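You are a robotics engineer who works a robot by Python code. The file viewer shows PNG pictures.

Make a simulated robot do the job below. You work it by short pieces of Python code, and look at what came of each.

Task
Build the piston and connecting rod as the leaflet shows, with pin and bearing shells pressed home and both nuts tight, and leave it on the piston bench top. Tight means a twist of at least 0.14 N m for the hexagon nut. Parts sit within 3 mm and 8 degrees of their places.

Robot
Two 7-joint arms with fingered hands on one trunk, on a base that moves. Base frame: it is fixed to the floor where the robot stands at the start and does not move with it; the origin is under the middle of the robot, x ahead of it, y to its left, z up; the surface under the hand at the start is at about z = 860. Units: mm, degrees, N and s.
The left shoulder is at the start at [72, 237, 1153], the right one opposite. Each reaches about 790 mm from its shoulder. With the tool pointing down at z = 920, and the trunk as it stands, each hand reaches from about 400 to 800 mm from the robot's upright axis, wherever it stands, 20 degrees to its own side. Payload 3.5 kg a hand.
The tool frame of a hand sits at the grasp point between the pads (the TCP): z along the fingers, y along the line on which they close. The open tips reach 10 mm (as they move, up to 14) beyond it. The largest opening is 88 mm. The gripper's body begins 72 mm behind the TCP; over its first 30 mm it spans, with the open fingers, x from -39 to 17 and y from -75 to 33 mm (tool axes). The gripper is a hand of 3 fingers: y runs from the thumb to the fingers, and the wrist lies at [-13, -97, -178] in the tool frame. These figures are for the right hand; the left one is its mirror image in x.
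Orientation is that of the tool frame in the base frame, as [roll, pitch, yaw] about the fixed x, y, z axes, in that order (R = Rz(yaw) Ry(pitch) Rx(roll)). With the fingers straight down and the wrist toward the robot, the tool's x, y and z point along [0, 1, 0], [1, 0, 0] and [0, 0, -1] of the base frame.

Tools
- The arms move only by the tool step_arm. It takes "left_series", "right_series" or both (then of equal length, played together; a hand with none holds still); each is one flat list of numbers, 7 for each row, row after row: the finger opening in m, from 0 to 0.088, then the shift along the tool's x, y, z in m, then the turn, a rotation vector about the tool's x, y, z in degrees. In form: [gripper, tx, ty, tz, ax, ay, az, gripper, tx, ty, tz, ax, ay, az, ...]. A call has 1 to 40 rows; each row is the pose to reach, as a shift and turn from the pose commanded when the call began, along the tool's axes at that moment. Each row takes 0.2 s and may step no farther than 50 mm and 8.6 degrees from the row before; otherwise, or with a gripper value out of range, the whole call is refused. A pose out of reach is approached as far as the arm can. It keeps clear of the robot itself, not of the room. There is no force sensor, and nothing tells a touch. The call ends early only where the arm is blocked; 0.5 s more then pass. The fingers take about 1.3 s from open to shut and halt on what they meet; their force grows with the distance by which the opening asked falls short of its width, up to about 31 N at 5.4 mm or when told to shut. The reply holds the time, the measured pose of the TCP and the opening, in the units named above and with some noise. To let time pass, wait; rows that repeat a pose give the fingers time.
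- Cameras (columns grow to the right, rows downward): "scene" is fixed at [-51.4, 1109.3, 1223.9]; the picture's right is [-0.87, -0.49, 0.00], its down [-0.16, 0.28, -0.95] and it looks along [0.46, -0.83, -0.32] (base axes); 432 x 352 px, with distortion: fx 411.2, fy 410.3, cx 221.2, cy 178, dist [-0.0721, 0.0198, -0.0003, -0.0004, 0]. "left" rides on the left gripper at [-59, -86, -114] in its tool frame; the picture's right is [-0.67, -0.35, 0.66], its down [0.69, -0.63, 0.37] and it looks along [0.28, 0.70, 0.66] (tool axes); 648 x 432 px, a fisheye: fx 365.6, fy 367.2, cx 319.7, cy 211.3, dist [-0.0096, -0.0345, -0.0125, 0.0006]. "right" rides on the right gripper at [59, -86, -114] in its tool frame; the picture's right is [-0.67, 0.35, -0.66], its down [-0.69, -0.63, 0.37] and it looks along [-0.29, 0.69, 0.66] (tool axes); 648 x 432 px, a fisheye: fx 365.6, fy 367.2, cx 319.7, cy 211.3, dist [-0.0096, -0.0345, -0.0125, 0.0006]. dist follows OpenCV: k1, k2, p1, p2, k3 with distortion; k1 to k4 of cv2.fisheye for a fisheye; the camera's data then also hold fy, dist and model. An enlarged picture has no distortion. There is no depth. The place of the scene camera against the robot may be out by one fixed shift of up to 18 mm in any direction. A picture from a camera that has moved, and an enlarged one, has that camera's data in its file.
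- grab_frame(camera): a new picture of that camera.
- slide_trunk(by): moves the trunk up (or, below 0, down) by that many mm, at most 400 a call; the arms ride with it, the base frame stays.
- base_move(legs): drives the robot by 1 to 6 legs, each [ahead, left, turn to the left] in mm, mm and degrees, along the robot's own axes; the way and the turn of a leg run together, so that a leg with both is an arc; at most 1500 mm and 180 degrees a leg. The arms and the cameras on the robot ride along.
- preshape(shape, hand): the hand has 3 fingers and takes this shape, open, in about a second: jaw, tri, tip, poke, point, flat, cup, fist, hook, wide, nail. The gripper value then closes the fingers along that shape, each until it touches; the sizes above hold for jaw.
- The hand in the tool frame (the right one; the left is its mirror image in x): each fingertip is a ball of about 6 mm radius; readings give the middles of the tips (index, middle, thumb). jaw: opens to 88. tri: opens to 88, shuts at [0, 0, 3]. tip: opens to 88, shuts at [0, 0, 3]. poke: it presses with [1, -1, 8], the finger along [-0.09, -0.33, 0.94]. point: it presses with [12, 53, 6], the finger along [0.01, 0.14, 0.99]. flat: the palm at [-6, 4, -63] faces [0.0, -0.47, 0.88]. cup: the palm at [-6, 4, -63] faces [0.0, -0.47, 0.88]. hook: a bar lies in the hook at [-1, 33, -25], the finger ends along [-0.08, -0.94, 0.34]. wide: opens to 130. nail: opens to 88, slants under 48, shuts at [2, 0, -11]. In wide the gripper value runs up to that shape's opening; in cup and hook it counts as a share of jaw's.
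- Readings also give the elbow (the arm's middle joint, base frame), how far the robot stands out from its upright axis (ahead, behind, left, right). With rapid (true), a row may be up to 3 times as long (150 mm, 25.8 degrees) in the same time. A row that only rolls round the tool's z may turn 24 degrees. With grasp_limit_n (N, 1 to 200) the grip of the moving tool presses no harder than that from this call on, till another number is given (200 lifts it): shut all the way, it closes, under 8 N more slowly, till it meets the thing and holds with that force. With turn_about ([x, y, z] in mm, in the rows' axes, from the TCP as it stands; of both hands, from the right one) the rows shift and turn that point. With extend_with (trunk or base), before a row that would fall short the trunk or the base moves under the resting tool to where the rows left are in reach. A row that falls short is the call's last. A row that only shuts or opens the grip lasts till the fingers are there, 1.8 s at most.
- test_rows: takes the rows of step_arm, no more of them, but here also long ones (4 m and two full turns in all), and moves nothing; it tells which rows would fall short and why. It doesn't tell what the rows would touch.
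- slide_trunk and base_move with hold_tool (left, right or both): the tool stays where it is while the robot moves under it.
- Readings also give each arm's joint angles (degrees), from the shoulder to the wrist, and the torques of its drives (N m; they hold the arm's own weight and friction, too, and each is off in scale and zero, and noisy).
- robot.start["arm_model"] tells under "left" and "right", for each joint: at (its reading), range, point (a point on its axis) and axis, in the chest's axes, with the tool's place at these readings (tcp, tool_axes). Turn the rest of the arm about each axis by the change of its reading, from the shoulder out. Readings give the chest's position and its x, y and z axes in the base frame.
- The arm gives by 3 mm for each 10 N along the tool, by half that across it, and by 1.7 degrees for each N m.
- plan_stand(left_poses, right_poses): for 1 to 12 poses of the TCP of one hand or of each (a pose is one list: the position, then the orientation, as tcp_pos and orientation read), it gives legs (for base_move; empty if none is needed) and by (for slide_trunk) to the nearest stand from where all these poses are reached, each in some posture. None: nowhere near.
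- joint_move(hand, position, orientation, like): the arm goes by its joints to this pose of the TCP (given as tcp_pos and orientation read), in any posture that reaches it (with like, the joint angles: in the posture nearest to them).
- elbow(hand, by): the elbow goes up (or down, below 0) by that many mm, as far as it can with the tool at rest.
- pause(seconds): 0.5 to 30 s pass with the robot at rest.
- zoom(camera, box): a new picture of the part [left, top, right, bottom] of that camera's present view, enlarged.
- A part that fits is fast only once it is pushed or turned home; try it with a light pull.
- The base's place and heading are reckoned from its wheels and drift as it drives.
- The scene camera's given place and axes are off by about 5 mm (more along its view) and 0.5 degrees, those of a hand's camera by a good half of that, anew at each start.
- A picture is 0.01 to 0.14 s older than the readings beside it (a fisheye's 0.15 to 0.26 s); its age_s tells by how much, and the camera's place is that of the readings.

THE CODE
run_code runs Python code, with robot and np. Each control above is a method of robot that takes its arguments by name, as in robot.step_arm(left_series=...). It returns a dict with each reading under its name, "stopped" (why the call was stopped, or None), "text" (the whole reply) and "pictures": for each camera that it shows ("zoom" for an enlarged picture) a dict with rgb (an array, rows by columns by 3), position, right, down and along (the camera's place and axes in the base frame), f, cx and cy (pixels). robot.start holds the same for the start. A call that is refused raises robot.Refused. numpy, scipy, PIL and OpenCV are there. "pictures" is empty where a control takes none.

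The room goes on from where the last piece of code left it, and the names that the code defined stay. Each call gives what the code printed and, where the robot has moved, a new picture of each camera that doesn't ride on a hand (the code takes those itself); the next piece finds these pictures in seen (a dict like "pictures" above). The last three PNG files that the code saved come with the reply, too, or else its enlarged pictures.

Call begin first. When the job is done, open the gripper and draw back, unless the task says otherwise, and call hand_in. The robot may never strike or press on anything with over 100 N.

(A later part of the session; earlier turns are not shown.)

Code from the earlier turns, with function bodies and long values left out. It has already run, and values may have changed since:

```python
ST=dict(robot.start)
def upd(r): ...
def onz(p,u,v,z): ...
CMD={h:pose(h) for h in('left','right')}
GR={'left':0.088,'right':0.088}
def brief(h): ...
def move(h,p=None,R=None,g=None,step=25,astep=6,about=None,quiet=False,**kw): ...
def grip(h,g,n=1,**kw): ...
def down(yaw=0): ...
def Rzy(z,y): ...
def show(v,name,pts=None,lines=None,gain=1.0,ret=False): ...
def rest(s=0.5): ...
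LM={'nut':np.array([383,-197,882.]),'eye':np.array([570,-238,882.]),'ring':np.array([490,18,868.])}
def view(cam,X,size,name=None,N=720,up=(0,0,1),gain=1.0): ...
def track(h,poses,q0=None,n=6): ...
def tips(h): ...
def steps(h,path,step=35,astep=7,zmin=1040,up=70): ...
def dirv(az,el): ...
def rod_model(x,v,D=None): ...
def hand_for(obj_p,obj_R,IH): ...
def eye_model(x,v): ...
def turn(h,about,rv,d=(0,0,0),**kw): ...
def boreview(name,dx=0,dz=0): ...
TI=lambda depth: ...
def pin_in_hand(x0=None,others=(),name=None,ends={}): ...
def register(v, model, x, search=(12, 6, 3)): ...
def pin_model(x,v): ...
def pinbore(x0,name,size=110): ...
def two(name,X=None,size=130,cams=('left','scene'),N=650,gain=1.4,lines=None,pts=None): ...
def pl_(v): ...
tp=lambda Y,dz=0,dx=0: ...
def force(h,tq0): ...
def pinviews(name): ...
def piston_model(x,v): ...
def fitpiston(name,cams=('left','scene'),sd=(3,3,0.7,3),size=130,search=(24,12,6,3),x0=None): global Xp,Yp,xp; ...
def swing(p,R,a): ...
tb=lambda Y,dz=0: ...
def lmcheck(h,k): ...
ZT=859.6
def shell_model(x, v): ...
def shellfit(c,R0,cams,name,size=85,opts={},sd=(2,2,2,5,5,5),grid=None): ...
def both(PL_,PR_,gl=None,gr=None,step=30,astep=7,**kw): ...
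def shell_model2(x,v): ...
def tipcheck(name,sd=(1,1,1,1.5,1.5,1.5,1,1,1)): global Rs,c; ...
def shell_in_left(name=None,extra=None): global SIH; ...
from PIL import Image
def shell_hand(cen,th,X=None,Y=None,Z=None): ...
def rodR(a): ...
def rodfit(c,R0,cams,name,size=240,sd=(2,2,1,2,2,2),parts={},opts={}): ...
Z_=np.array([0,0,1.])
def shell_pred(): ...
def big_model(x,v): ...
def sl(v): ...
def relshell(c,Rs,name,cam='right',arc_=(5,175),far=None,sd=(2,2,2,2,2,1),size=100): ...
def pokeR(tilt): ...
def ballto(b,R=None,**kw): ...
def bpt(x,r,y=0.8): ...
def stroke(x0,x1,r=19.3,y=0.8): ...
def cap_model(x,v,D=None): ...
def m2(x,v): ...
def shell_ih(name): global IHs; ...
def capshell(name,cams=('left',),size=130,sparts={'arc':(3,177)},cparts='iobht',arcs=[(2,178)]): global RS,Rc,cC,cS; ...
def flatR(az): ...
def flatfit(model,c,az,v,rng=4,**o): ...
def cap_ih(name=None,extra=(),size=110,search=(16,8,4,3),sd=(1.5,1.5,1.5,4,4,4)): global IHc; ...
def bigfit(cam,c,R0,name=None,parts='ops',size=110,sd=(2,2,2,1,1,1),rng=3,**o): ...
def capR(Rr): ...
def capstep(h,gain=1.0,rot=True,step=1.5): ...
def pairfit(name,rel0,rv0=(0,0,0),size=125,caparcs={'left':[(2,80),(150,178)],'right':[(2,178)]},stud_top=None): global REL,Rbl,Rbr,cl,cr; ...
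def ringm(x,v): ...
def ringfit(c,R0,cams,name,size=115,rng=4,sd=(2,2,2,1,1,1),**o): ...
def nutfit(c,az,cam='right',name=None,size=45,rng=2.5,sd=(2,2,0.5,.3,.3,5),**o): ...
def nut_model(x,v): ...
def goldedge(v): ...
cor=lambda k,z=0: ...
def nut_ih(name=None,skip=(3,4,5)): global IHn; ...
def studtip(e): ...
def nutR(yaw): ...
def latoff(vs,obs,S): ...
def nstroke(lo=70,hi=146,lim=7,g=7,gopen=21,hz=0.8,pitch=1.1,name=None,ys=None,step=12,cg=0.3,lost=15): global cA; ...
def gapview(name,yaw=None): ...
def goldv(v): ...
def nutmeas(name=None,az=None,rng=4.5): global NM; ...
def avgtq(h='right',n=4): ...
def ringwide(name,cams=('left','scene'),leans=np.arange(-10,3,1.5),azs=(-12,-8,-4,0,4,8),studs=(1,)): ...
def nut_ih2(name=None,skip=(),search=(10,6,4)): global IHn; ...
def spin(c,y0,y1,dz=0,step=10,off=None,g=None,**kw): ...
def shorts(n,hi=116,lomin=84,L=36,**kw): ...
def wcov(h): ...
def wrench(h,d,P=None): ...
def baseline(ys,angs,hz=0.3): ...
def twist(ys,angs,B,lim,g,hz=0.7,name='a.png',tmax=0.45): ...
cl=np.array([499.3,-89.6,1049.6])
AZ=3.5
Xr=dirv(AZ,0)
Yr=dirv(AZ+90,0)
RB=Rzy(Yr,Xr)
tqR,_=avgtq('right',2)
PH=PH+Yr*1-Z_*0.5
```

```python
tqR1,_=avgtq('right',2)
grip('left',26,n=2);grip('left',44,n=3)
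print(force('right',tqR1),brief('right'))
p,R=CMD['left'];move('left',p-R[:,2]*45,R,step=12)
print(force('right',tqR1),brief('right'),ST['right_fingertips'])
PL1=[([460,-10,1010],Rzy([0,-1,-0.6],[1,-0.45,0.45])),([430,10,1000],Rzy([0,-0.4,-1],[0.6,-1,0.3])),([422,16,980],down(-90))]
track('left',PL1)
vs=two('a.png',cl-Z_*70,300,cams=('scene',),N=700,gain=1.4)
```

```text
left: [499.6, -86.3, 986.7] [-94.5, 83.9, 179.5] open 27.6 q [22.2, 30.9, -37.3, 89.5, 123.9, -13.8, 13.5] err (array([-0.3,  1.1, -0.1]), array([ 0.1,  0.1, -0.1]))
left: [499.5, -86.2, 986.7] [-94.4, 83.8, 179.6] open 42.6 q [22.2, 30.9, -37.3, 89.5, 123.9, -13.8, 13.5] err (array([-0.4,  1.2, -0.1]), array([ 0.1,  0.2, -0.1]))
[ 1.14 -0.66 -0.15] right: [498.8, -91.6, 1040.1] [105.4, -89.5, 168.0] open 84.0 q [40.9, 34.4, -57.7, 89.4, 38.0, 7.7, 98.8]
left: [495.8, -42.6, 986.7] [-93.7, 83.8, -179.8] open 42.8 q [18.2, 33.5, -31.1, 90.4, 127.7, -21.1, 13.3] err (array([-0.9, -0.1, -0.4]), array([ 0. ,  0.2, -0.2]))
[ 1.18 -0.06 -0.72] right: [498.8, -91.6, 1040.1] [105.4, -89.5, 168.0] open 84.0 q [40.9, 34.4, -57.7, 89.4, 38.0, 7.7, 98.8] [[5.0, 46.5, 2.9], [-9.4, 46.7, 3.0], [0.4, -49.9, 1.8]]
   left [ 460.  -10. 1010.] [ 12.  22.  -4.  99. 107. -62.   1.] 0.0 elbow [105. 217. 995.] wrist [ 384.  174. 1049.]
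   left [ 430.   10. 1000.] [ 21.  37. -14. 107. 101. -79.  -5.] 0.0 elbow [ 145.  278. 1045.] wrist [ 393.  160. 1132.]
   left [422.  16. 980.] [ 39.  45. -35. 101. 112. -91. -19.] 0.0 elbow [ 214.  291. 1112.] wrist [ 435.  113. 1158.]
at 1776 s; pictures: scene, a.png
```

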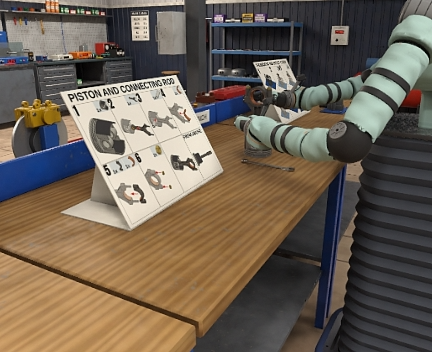

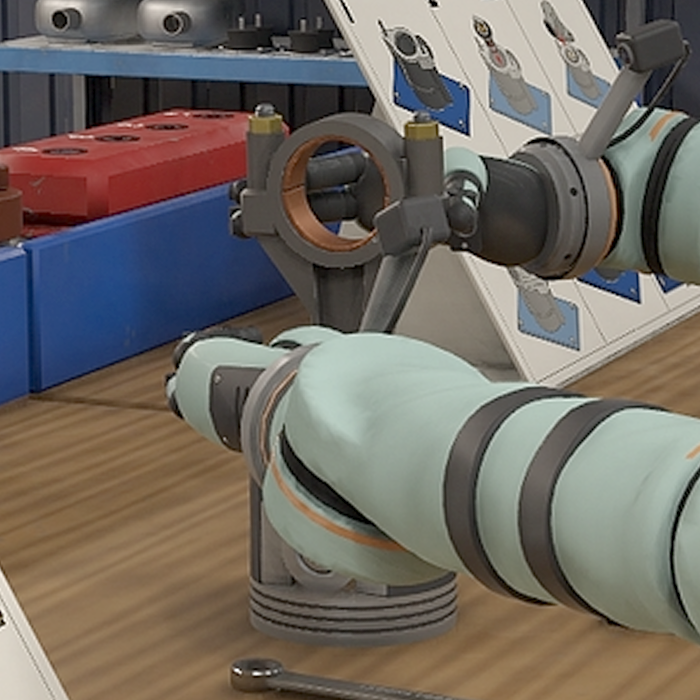

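```python
steps('left',PL1,step=22,astep=6,zmin=0)
steps('left',[([425,16,940],down(-90))],step=20,zmin=0)
rest(0.5)
v1=view('left',np.array([420,16,865.]),200,'a.png',N=900,up=(0,-1,0),gain=1.3)
v2=view('left',np.array([352,16,865.]),55,'b.png',N=800,up=(0,-1,0),gain=1.3)
print(brief('right'))
```

```text
left: [459.4, -10.2, 1012.0] [138.7, 46.9, 39.6] open 42.8 q [16.7, 41.0, -23.6, 99.4, 120.5, -37.9, -10.9] (array([-0.6, -0.2,  2. ]), array([-0.1, -0. , -0.1])) [123.4, 294.3, 1051.4]
left: [429.7, 10.0, 1000.1] [160.7, 10.7, 28.2] open 42.8 q [28.6, 54.5, -33.2, 108.5, 105.5, -54.1, -10.6] (array([-0.3,  0. ,  0.1]), array([-0.2, -0.1,  0.1])) [165.0, 335.9, 1117.3]
left: [422.5, 15.6, 979.9] [179.9, 0.5, 0.0] open 42.8 q [44.4, 52.1, -45.1, 101.5, 114.8, -79.7, -23.1] (array([ 0.5, -0.4, -0.1]), array([-0.1,  0.5,  0. ])) [223.0, 310.6, 1148.4]
left: [425.7, 14.3, 938.9] [179.9, 0.2, 0.0] open 42.8 q [41.4, 48.8, -46.1, 97.2, 110.9, -77.3, -28.1] (array([ 0.7, -1.7, -1.1]), array([-0.1,  0.2,  0. ])) [218.8, 301.1, 1128.3]
right: [498.8, -91.5, 1039.9] [127.3, -89.6, 145.9] open 84.7 q [40.8, 34.4, -57.8, 89.2, 37.9, 7.8, 98.7]
at 1783 s; pictures: scene, a.png, b.png
```

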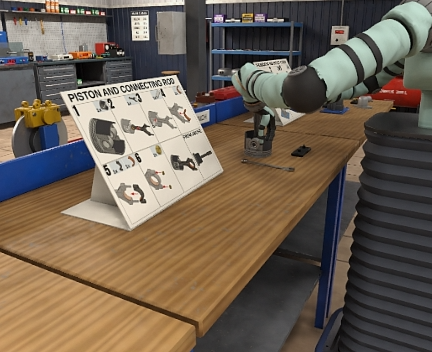

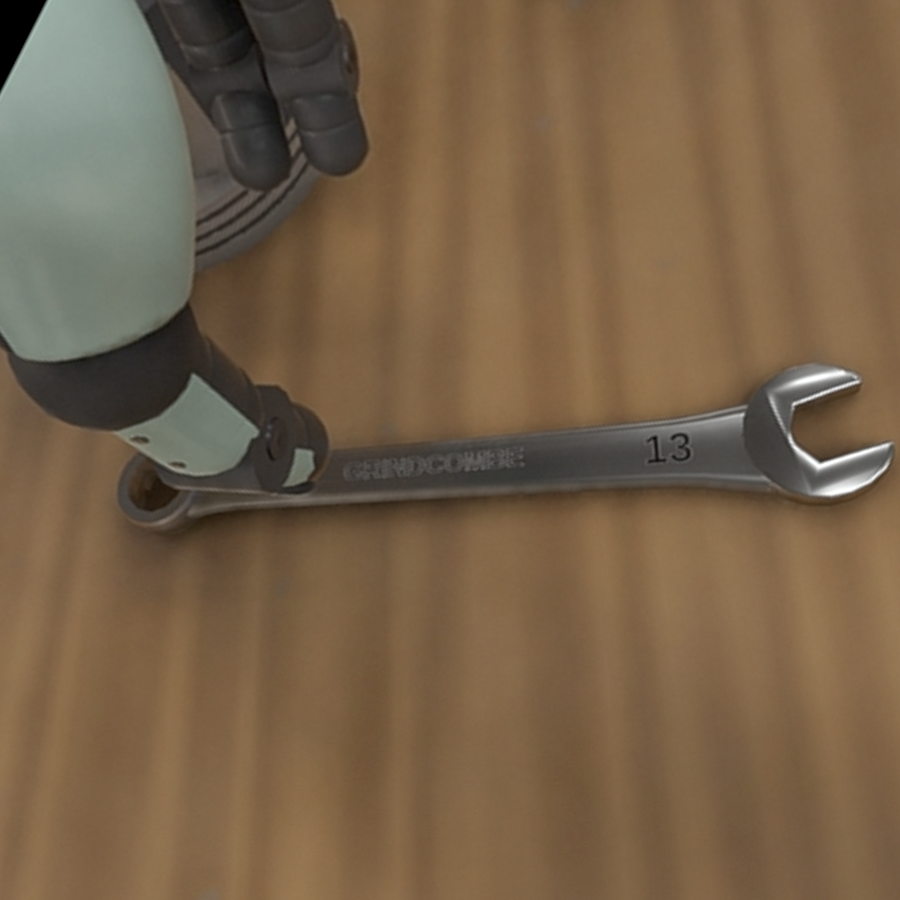

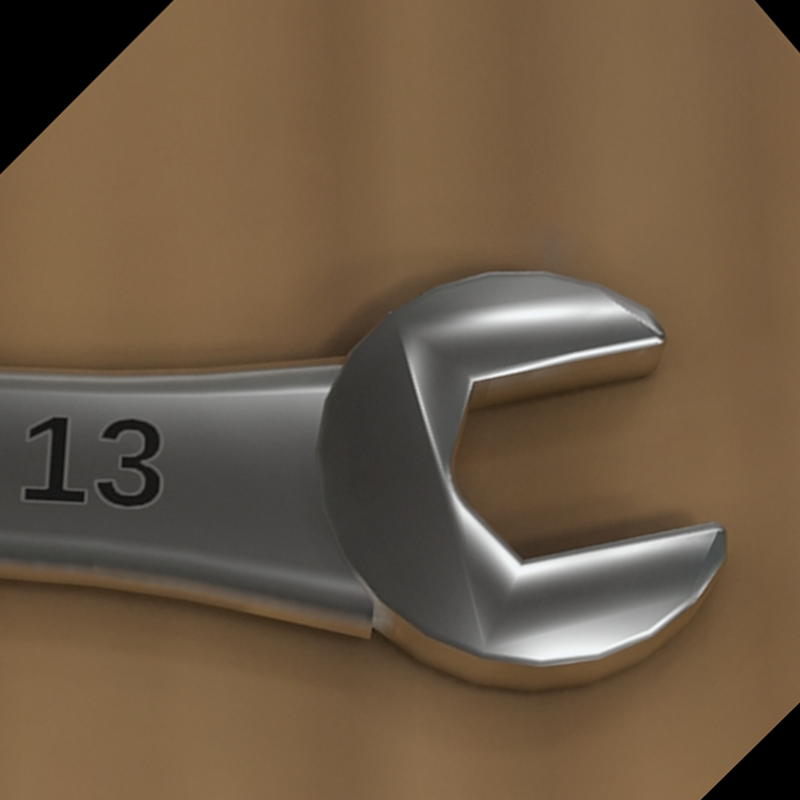

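```python
print(v2['position'])
for z in (864,865,866,867):
    P=np.array([onz(v2,u,v,z) for u,v in((472,380),(664,337),(522,563),(722,524),(448,478),(520,272),(545,663),(318,450))])
    d=(P[1]-P[0]+P[3]-P[2]);d/=np.linalg.norm(d);n=np.cross(Z_,d)
    print(z,np.round(P[:,:2],1).tolist(),'az',np.degrees(np.arctan2(d[1],d[0])),'gap',(P[2]-P[0])@n,(P[3]-P[1])@n,'len',np.linalg.norm(P[1]-P[0]),np.linalg.norm(P[3]-P[2]))
print(onz(v2,470,410,ZT),onz(v2,660,375,ZT))
vs1=view('scene',np.array([360,16,864.]),70,None,N=700);vs2=view('scene',np.array([480,16,864.]),70,None,N=700)
Image.fromarray(np.hstack([show(v,None,gain=1.5,ret=True) for v in(vs1,vs2)])).save('a.png')
vs3=view('scene',np.array([420,16,864.]),180,'b.png',N=1200,gain=1.5)
v3=view('right',np.array([420,16,864.]),200,'c.png',N=800,gain=1.4)
```

```text
[ 365.84  102.47 1059.47]
864 [[346.9, 13.9], [333.3, 10.2], [343.6, 27.4], [329.8, 24.2], [348.6, 21.3], [343.4, 5.4], [342.2, 34.5], [357.5, 19.5]] az -165.70989536713898 gap -13.881969221873497 -14.44375484956983 len 14.075689693160005 14.181975208008575
865 [[347.0, 14.4], [333.5, 10.6], [343.7, 27.8], [330.0, 24.6], [348.7, 21.7], [343.5, 5.9], [342.3, 34.9], [357.6, 19.9]] az -165.709895367139 gap -13.810951342160495 -14.369862966644854 len 14.003680771260665 14.109422546832253
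866 [[347.1, 14.8], [333.6, 11.1], [343.8, 28.2], [330.2, 25.0], [348.8, 22.2], [343.6, 6.4], [342.4, 35.2], [357.6, 20.4]] az -165.70989536713896 gap -13.73993346244752 -14.295971083719865 len 13.931671849361384 14.036869885655882
867 [[347.2, 15.3], [333.8, 11.6], [344.0, 28.6], [330.4, 25.4], [348.9, 22.6], [343.7, 6.9], [342.5, 35.6], [357.7, 20.8]] az -165.70989536713896 gap -13.66891558273449 -14.222079200794907 len 13.859662927462052 13.964317224479558
[346.62  14.25 859.6 ] [332.98  11.1  859.6 ]
at 1783 s; pictures: a.png, b.png, c.png
```

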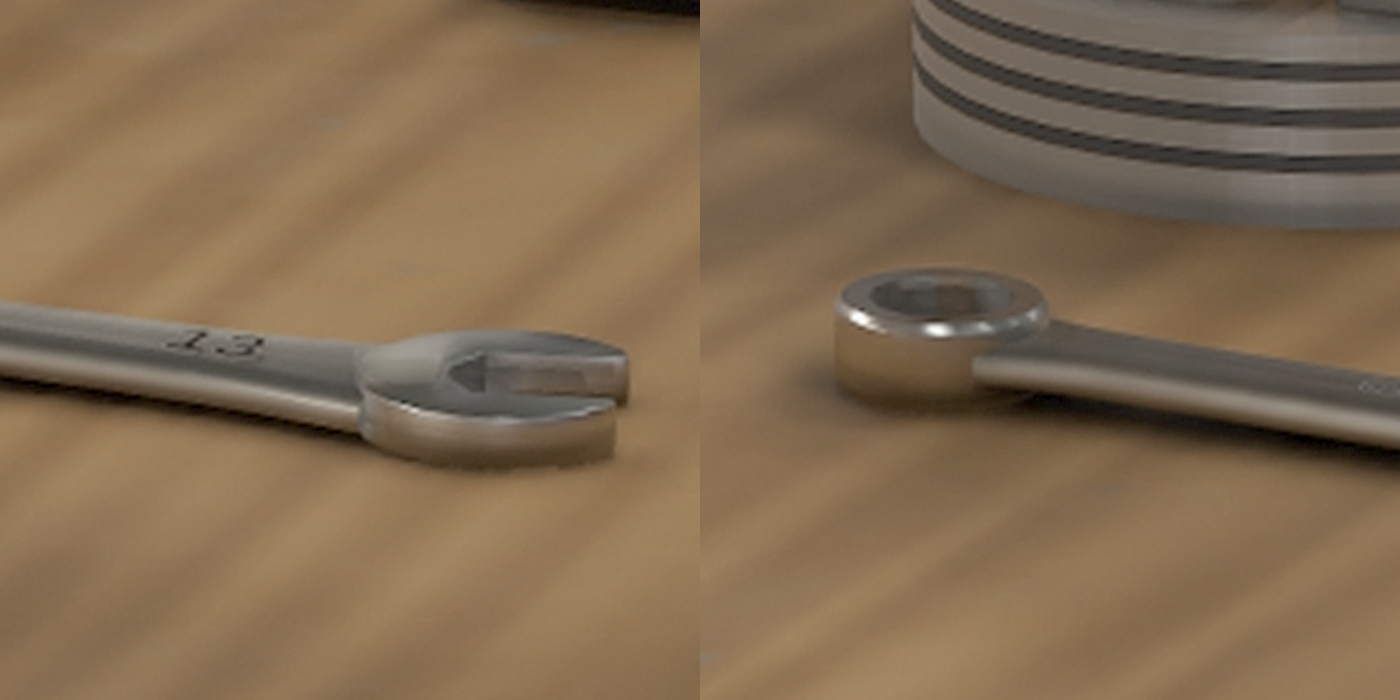

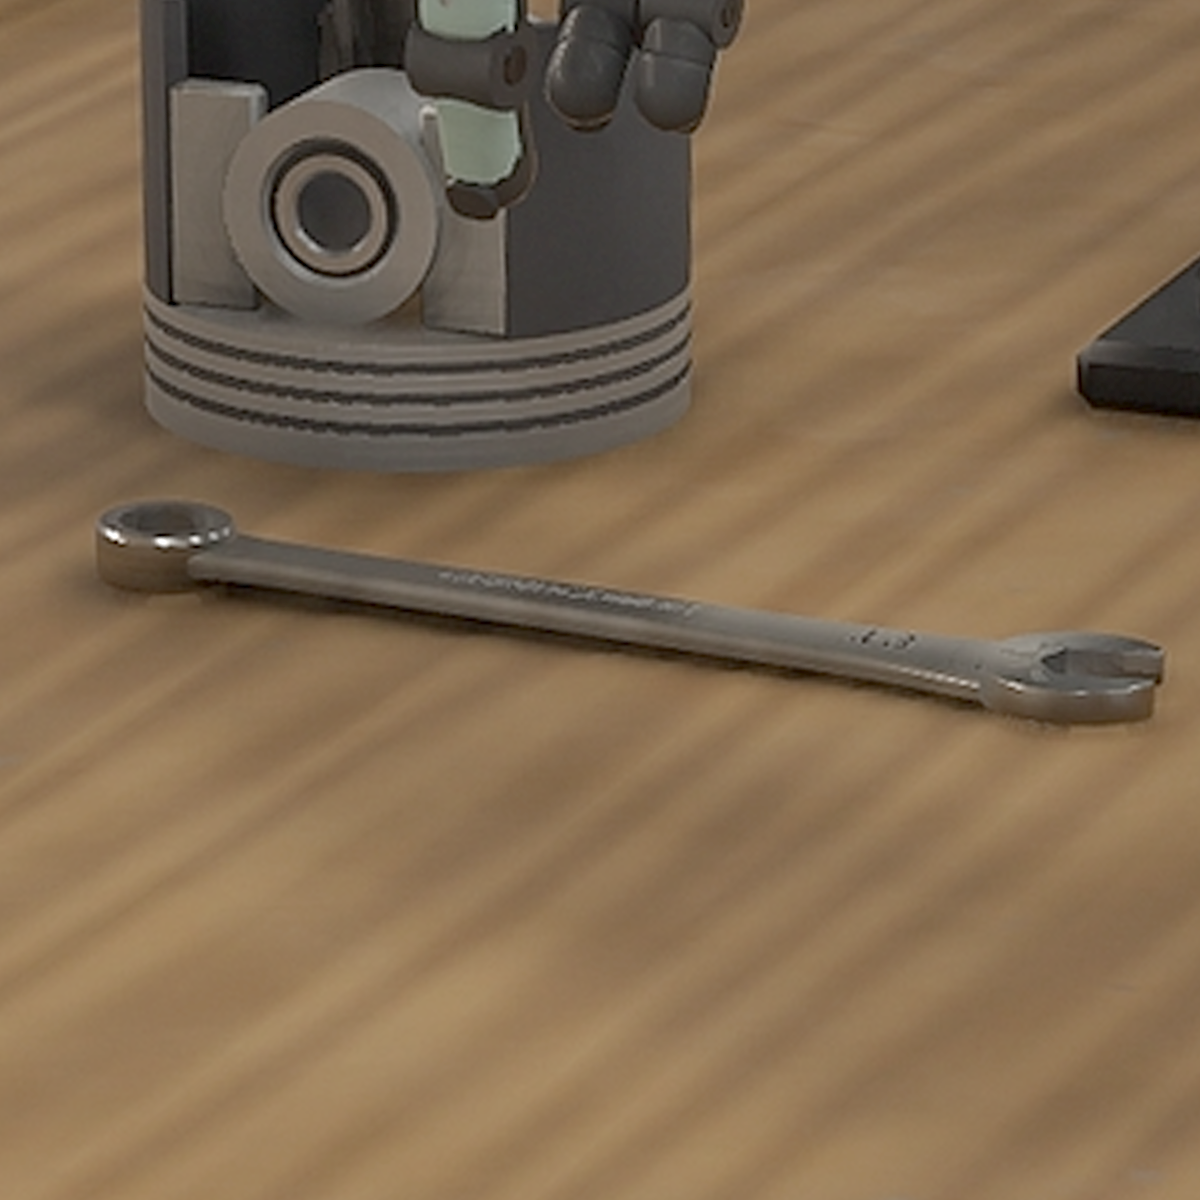

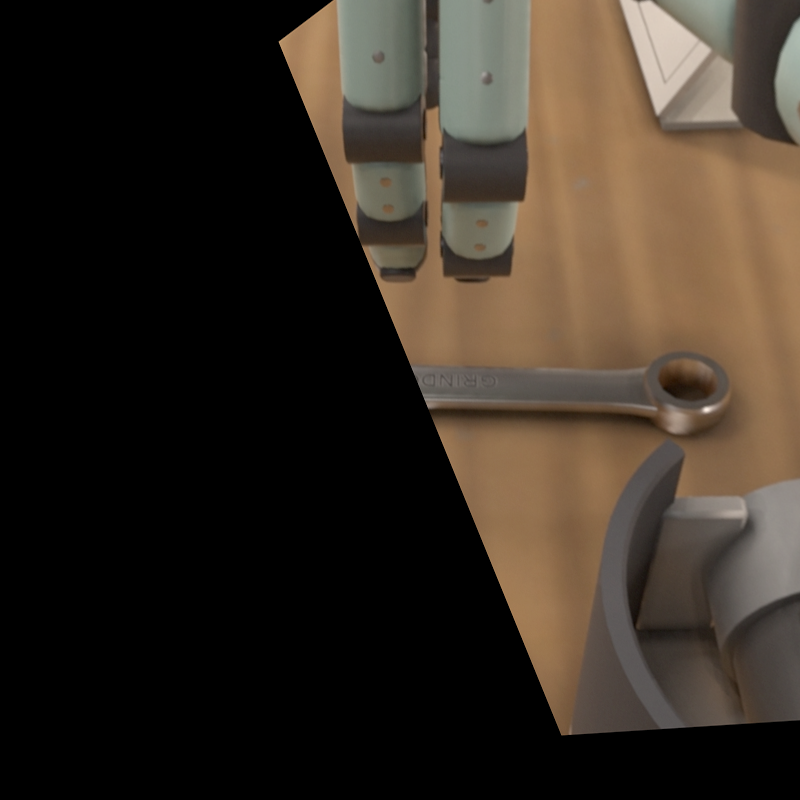

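```python
print([np.round(onz(v1,u,v,z),1) for u,v,z in((400,445,864),(400,497,862.5),(580,427,864),(580,490,862),(230,492,865),(230,508,863))])
SP0=dict(head=np.array([342.9,20.3,862.3]),ring=LM['ring'].copy())
grip('left',28,n=2,grasp_limit_n=200)
PS=np.array([416,18.3,868.6]);RS=down(-91.5)
move('left',PS+Z_*22,RS,step=15);rest(0.5)
v1=view('left',np.array([416,18,866.]),70,None,N=700,up=(0,-1,0));v4=view('scene',np.array([416,18,870.]),70,None,N=700)
L=[np.array([[390,PS[1]+0.7,863.3],[440,PS[1]-0.6,863.8]])]
Image.fromarray(np.hstack([show(v,None,gain=1.4,ret=True,pts=tips('left'),lines=L) for v in(v1,v4)])).save('a.png');print(tips('left'),ST['left_fingertips'])
```

```text
[array([432. ,  13.1, 864. ]), array([432.2,  25.1, 862.5]), array([390.9,  13.6, 864. ]), array([391.9,  27.4, 862. ]), array([473.2,  20.7, 865. ]), array([474. ,  23.9, 863. ])]
left: [425.8, 14.2, 939.1] [-180.0, 0.1, 0.0] open 29.2 q [41.4, 48.8, -46.1, 97.2, 110.8, -77.3, -28.0] err (array([ 0.8, -1.8, -0.9]), array([ 0. ,  0.1, -0. ]))
left: [415.5, 17.5, 890.5] [180.0, 0.3, -1.3] open 29.5 q [37.0, 45.7, -47.0, 93.0, 107.6, -74.6, -35.2] err (array([-0.5, -0.8, -0.1]), array([0. , 0.3, 0.2]))
[[410.62  -2.69 886.99]
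 [423.74  -2.38 887.62]
 [416.03  36.9  888.73]] [[-4.5, 20.2, 3.6], [8.6, 19.6, 2.9], [0.0, -19.5, 1.9]]
at 1786 s; pictures: scene, a.png
```

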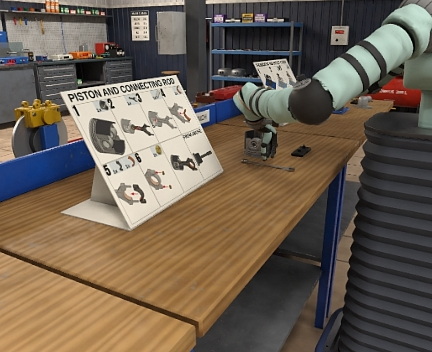

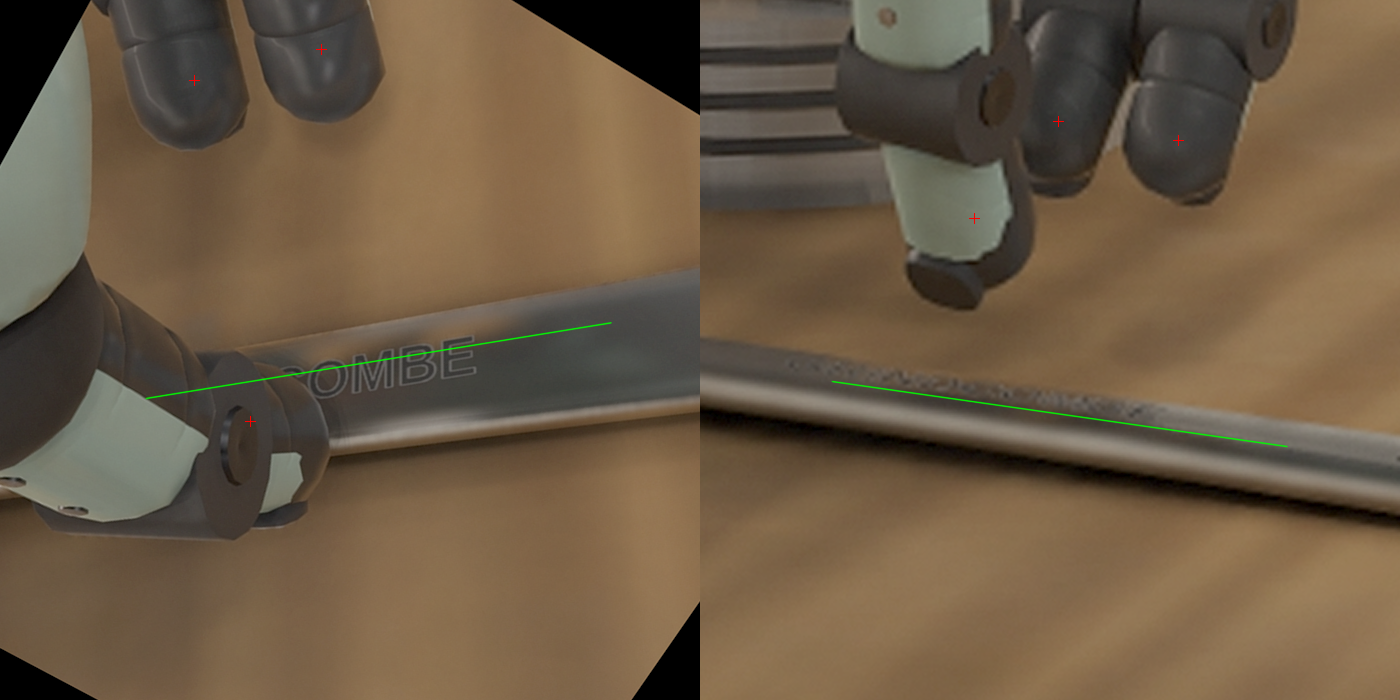

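```python
PS=np.array([416,19.8,868.6])
move('left',PS+Z_*6,RS,g=24,step=6);tqL,_=avgtq('left',3)
for dz in (3,1.5,0,-1,-2):
    move('left',PS+Z_*dz,RS,step=2,quiet=True);rest(0.5);F=force('left',tqL);print(dz,F,ST['left_tcp_pos'],ST['left_fingertips'])
    if abs(F[2])>4.5: break
v1=view('left',np.array([416,18,864.]),60,None,N=700,up=(0,-1,0));v4=view('scene',np.array([416,18,866.]),60,None,N=700)
Image.fromarray(np.hstack([show(v,None,gain=1.5,ret=True,pts=tips('left')) for v in(v1,v4)])).save('a.png')
```

```text
left: [415.5, 19.0, 875.0] [-179.9, 0.3, -1.3] open 21.7 q [36.0, 44.5, -47.1, 90.7, 106.7, -73.8, -37.7] err (array([-0.5, -0.8,  0.4]), array([0.1, 0.3, 0.2]))
3 [-0.02 -0.   -0.12] [416.2, 18.1, 874.1] [[-5.6, 18.1, 4.4], [9.3, 18.9, 2.2], [0.1, -17.6, 1.9]]
1.5 [-0.16  0.38  0.16] [416.7, 19.0, 870.5] [[-5.6, 18.1, 4.4], [9.3, 18.9, 2.2], [0.1, -17.6, 1.9]]
0 [-0.13  0.21 -2.62] [416.3, 19.1, 870.0] [[-4.4, 17.2, 3.5], [9.3, 18.9, 2.2], [0.1, -17.6, 1.9]]
-1 [-0.79  0.09 -5.39] [415.8, 18.5, 870.5] [[-4.4, 17.2, 3.5], [9.3, 18.9, 2.2], [-0.3, -18.9, 2.1]]
at 1793 s; pictures: scene, a.png
```

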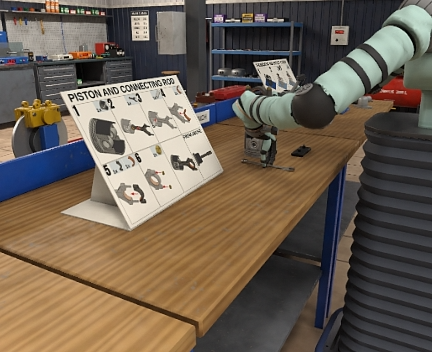

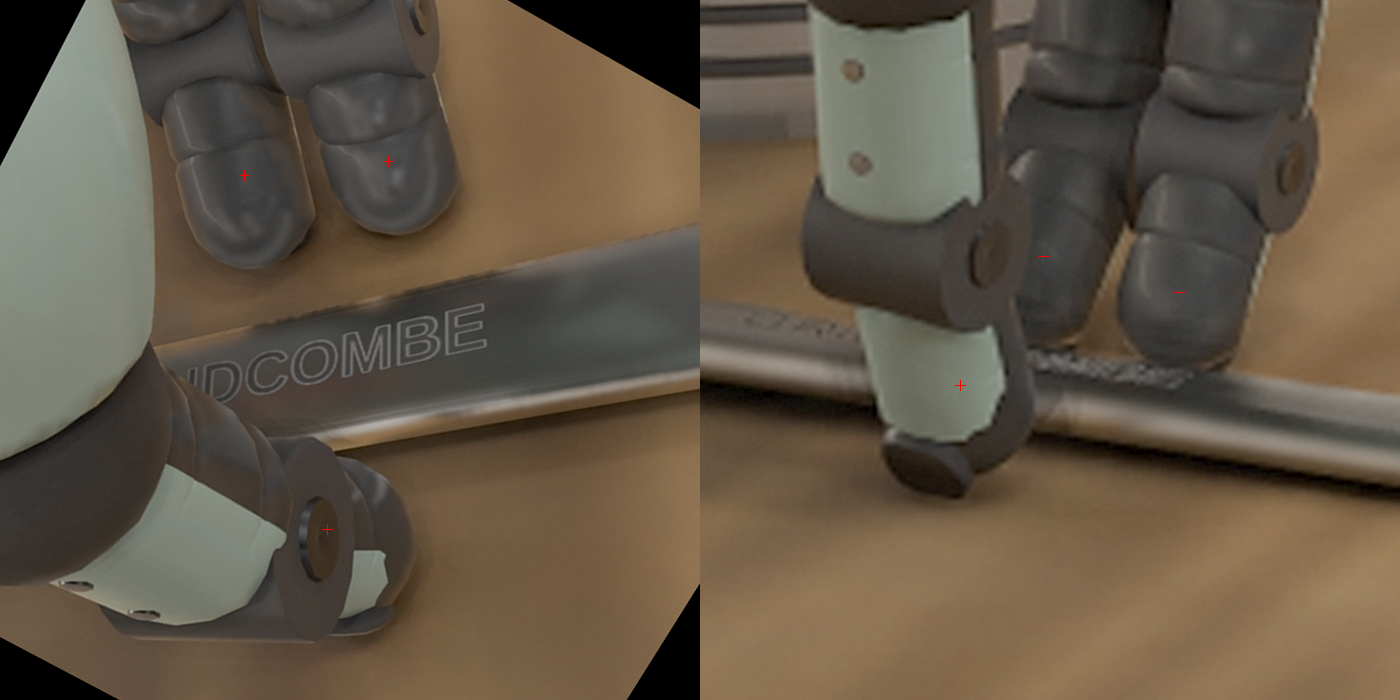

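```python
def spv(name,X=None,size=60):
    X=CMD['left'][0]-Z_*4 if X is None else X
    a=view('left',X,size,None,N=700,up=(0,-1,0));b=view('scene',X,size,None,N=700)
    Image.fromarray(np.hstack([show(v,None,gain=1.5,ret=True,pts=tips('left')) for v in(a,b)])).save(name);return a,b
move('left',PS+Z_*0.3,RS,step=2,quiet=True)
grip('left',6,n=2,grasp_limit_n=6);rest(0.5);print(force('left',tqL),ST['left_fingertips'],ST['left_opening'])
spv('a.png')
move('left',PS+Z_*6,RS,step=2);rest(1);print(force('left',tqL),ST['left_fingertips'],ST['left_opening'])
spv('b.png');view('scene',np.array([420,16,868.]),180,'c.png',N=1000,gain=1.5);
```

```text
left: [415.9, 19.0, 870.6] [-180.0, 0.5, -1.6] open 10.9 q [35.8, 43.9, -47.2, 89.6, 107.0, -73.8, -39.0] err (array([-0.1, -0.8,  1.7]), array([ 0. ,  0.5, -0.1]))
[-0.06 -0.21 -3.87] [[-4.4, 8.1, 2.3], [9.2, 9.8, 2.5], [-0.5, -11.0, 2.3]] 8.6
left: [415.3, 18.3, 874.2] [179.9, 0.4, -1.6] open 6.1 q [36.1, 44.4, -47.2, 90.5, 107.2, -74.0, -38.2] err (array([-0.7, -1.5, -0.4]), array([-0.1,  0.4, -0.1]))
[ 0.07 -0.08 -0.14] [[-5.0, 8.6, 2.6], [8.2, 9.1, 3.0], [-0.3, -9.6, 2.5]] 6.1
at 1797 s; pictures: scene, a.png, b.png, c.png
```

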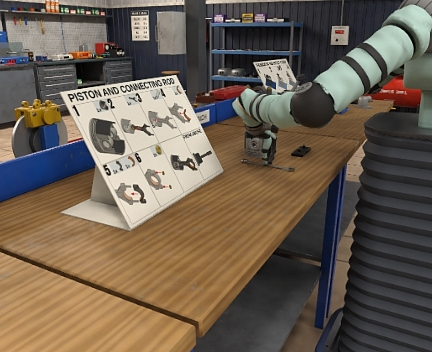

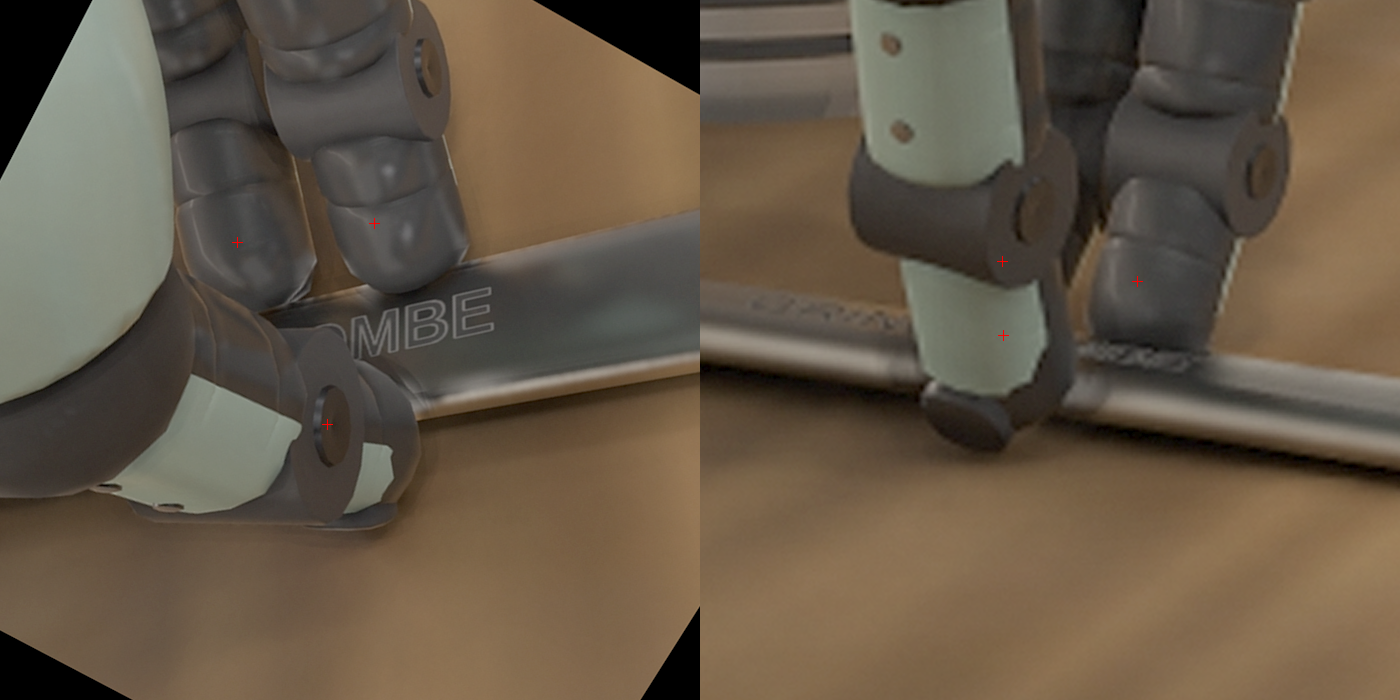

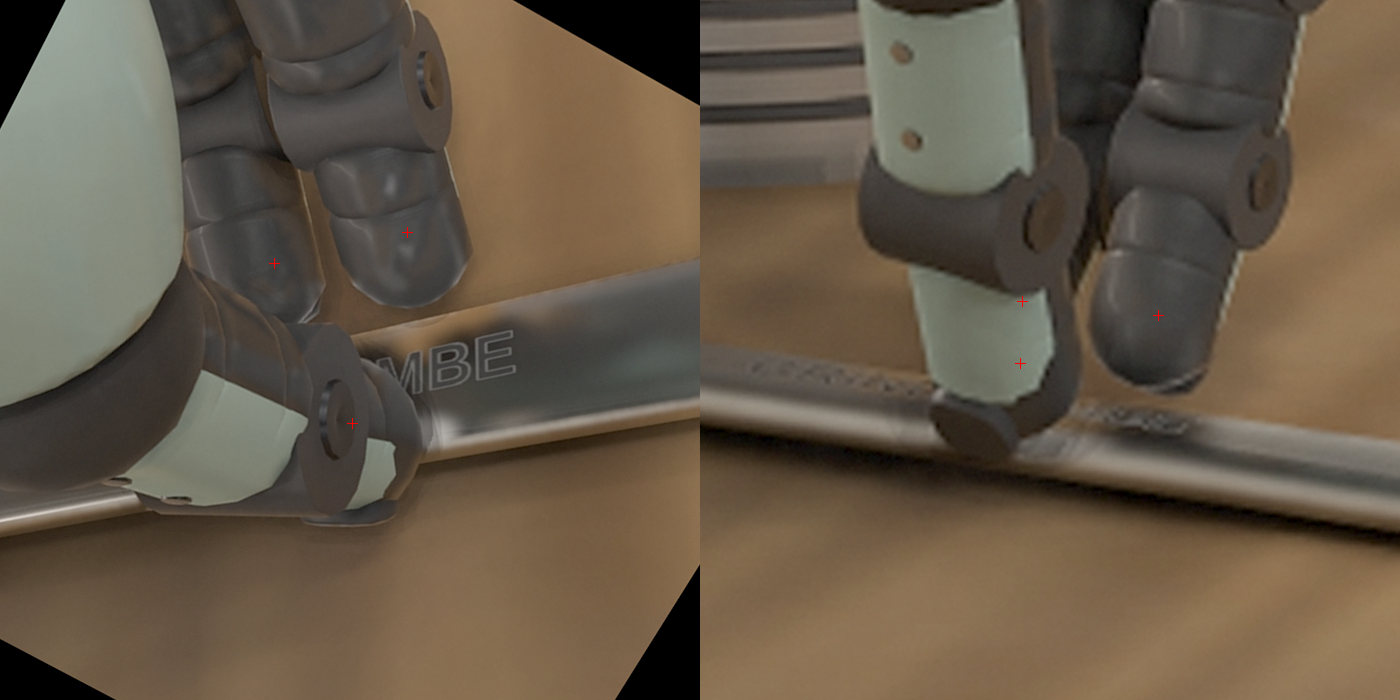

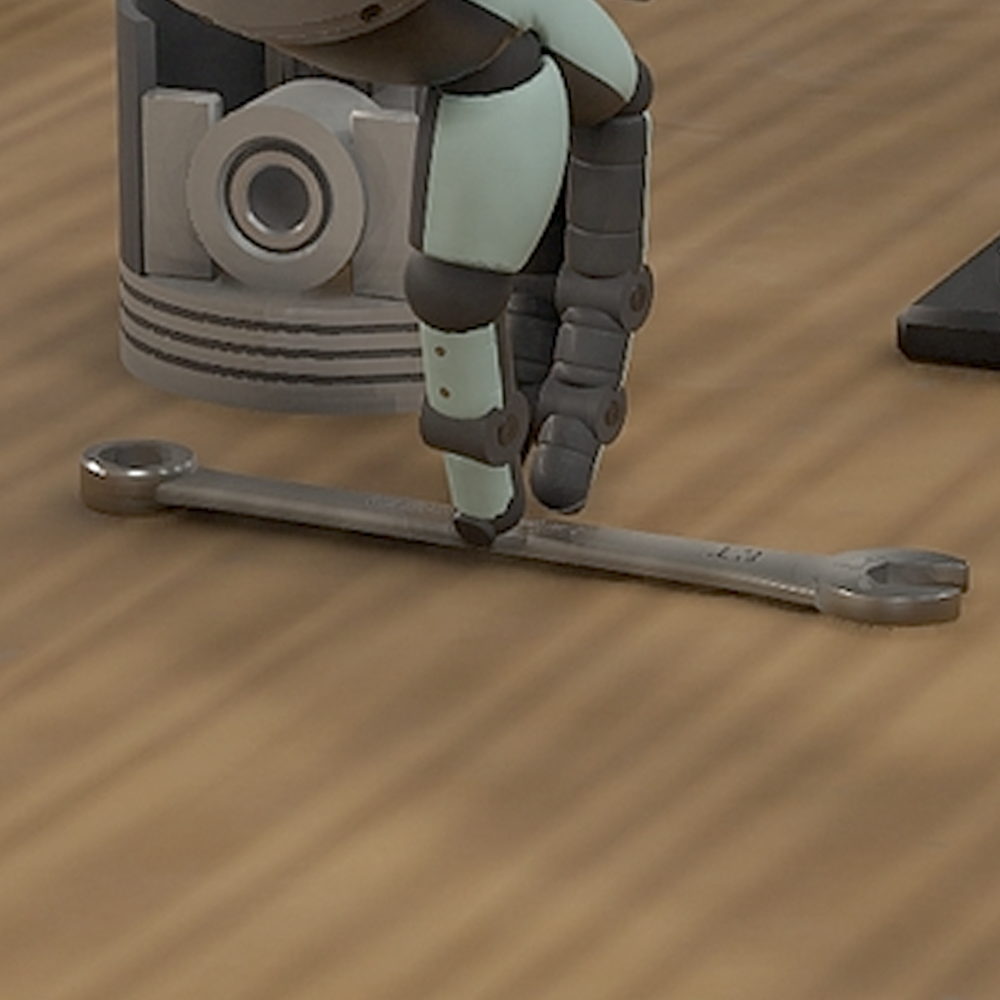

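```python
grip('left',24,n=2,grasp_limit_n=200)
move('left',PS+Z_*35,RS,step=12,quiet=True)
r=upd(robot.preshape(shape='nail',hand='left'));GR['left']=0.088;print(brief('left'),ST['left_fingertips'])
grip('left',24,n=4);rest(0.5);print(ST['left_fingertips'],ST['left_opening'])
PN=np.array([414.5,19.8,ZT-4])
move('left',PN+Z_*14,RS,step=10);rest(0.5);print(tips('left'))
spv('a.png',np.array([416,19,872.]),70);
```

```text
left: [415.3, 18.3, 874.2] [179.9, 0.4, -1.6] open 22.6 q [36.1, 44.4, -47.2, 90.5, 107.2, -74.0, -38.2] err (array([-0.7, -1.5, -0.4]), array([-0.1,  0.4, -0.1]))
left: [416.0, 19.2, 903.2] [179.9, 0.4, -1.6] open 77.5 q [37.9, 47.1, -46.8, 94.6, 109.3, -75.6, -34.1] [[0.2, 48.8, 2.0], [6.6, -2.1, -36.8], [1.0, -49.0, 2.4]]
left: [416.1, 19.2, 903.2] [179.9, 0.4, -1.6] open 24.3 q [37.9, 47.1, -46.8, 94.6, 109.3, -75.6, -34.1] err (array([ 0.1, -0.6, -0.4]), array([-0.1,  0.4, -0.1]))
[[-2.7, 18.2, -11.3], [7.0, -2.9, -38.7], [-0.4, -19.2, -10.9]] 24.5
left: [415.4, 17.6, 869.4] [179.9, 0.5, -1.7] open 24.5 q [35.7, 44.0, -47.4, 89.8, 106.9, -73.6, -39.0] err (array([ 0.9, -2.2, -0.2]), array([-0.1,  0.5, -0.2]))
[[411.77   0.   881.25]
 [422.25  20.86 908.55]
 [415.11  37.32 880.77]]
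at 1804 s; pictures: scene, a.png
```

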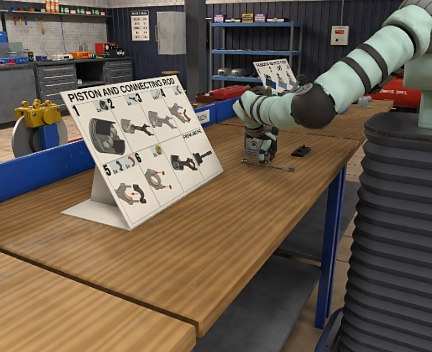

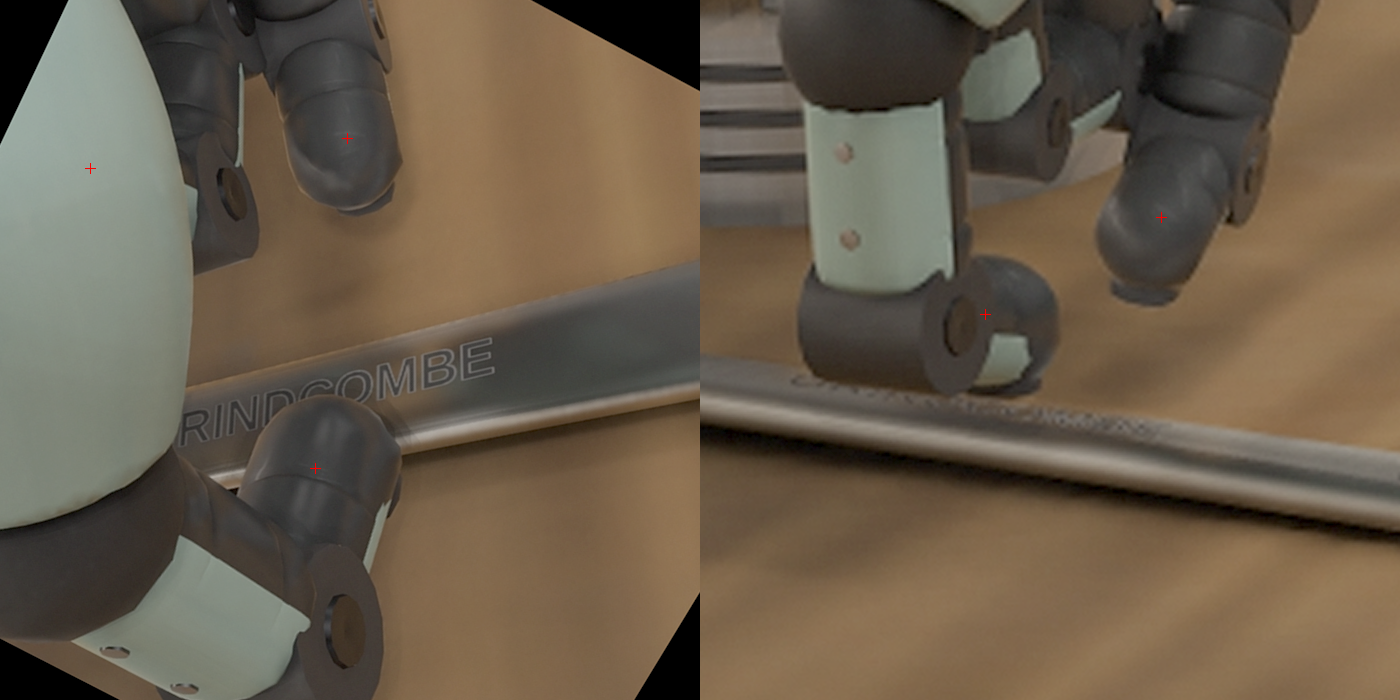

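```python
PN=np.array([416,20.3,ZT-4])
move('left',PN+Z_*5,RS,step=5,quiet=True);tqL,_=avgtq('left',3)
for dz in (2.5,1,0,-1,-2):
    move('left',PN+Z_*dz,RS,step=2,quiet=True);rest(0.5);F=force('left',tqL);print(dz,F,ST['left_tcp_pos'],ST['left_fingertips'])
    if abs(F[2])>2.5: break
PN=CMD['left'][0].copy()
grip('left',0,n=2,grasp_limit_n=5);rest(0.5);print(force('left',tqL),ST['left_fingertips'],ST['left_opening'])
spv('a.png',np.array([416,19,866.]),60)
move('left',PN+Z_*8,RS,step=4);rest(1);print(force('left',tqL),ST['left_fingertips'],ST['left_opening'])
spv('b.png',np.array([416,19,872.]),60);view('scene',np.array([420,16,870.]),180,'c.png',N=1000,gain=1.5);
```

```text
2.5 [-0.26  0.3   0.26] [416.6, 20.5, 858.9] [[-2.7, 18.2, -11.3], [7.0, -2.9, -38.7], [-0.4, -19.2, -10.9]]
1 [ 0.2   0.13 -0.53] [415.2, 19.6, 857.4] [[-2.7, 18.2, -11.3], [7.0, -2.9, -38.7], [-0.4, -19.2, -10.9]]
0 [-0.05  0.28  0.01] [415.2, 19.1, 856.9] [[-2.7, 18.2, -11.3], [7.0, -2.9, -38.7], [-0.4, -19.2, -10.9]]
-1 [ 0.06  0.04 -1.15] [414.7, 19.1, 855.8] [[-2.7, 18.2, -11.3], [7.0, -2.9, -38.7], [-0.4, -19.2, -10.9]]
-2 [-0.88  0.9  -3.14] [414.6, 19.0, 856.1] [[-2.1, 18.8, -9.7], [7.0, -2.9, -38.7], [-0.4, -19.2, -10.9]]
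left: [414.9, 19.4, 854.5] [179.8, 0.5, -1.7] open 10.7 q [35.0, 42.6, -47.5, 87.2, 106.2, -72.8, -41.5] err (array([-1.1, -0.9,  0.9]), array([-0.2,  0.5, -0.2]))
[ 0.28  0.58 -3.81] [[-3.2, 9.0, -10.8], [6.4, -3.0, -44.8], [-2.3, -13.6, -11.3]] 9.4
left: [415.2, 19.2, 860.2] [179.9, 0.3, -1.7] open 7.9 q [35.3, 43.4, -47.4, 88.6, 106.4, -73.1, -40.3] err (array([-0.8, -1.1, -1.4]), array([-0.1,  0.3, -0.2]))
[-0.22 -0.32  0.32] [[-3.5, 9.1, -9.7], [6.9, -2.8, -48.1], [-1.5, -13.6, -10.6]] 7.9
at 1816 s; pictures: scene, a.png, b.png, c.png
```

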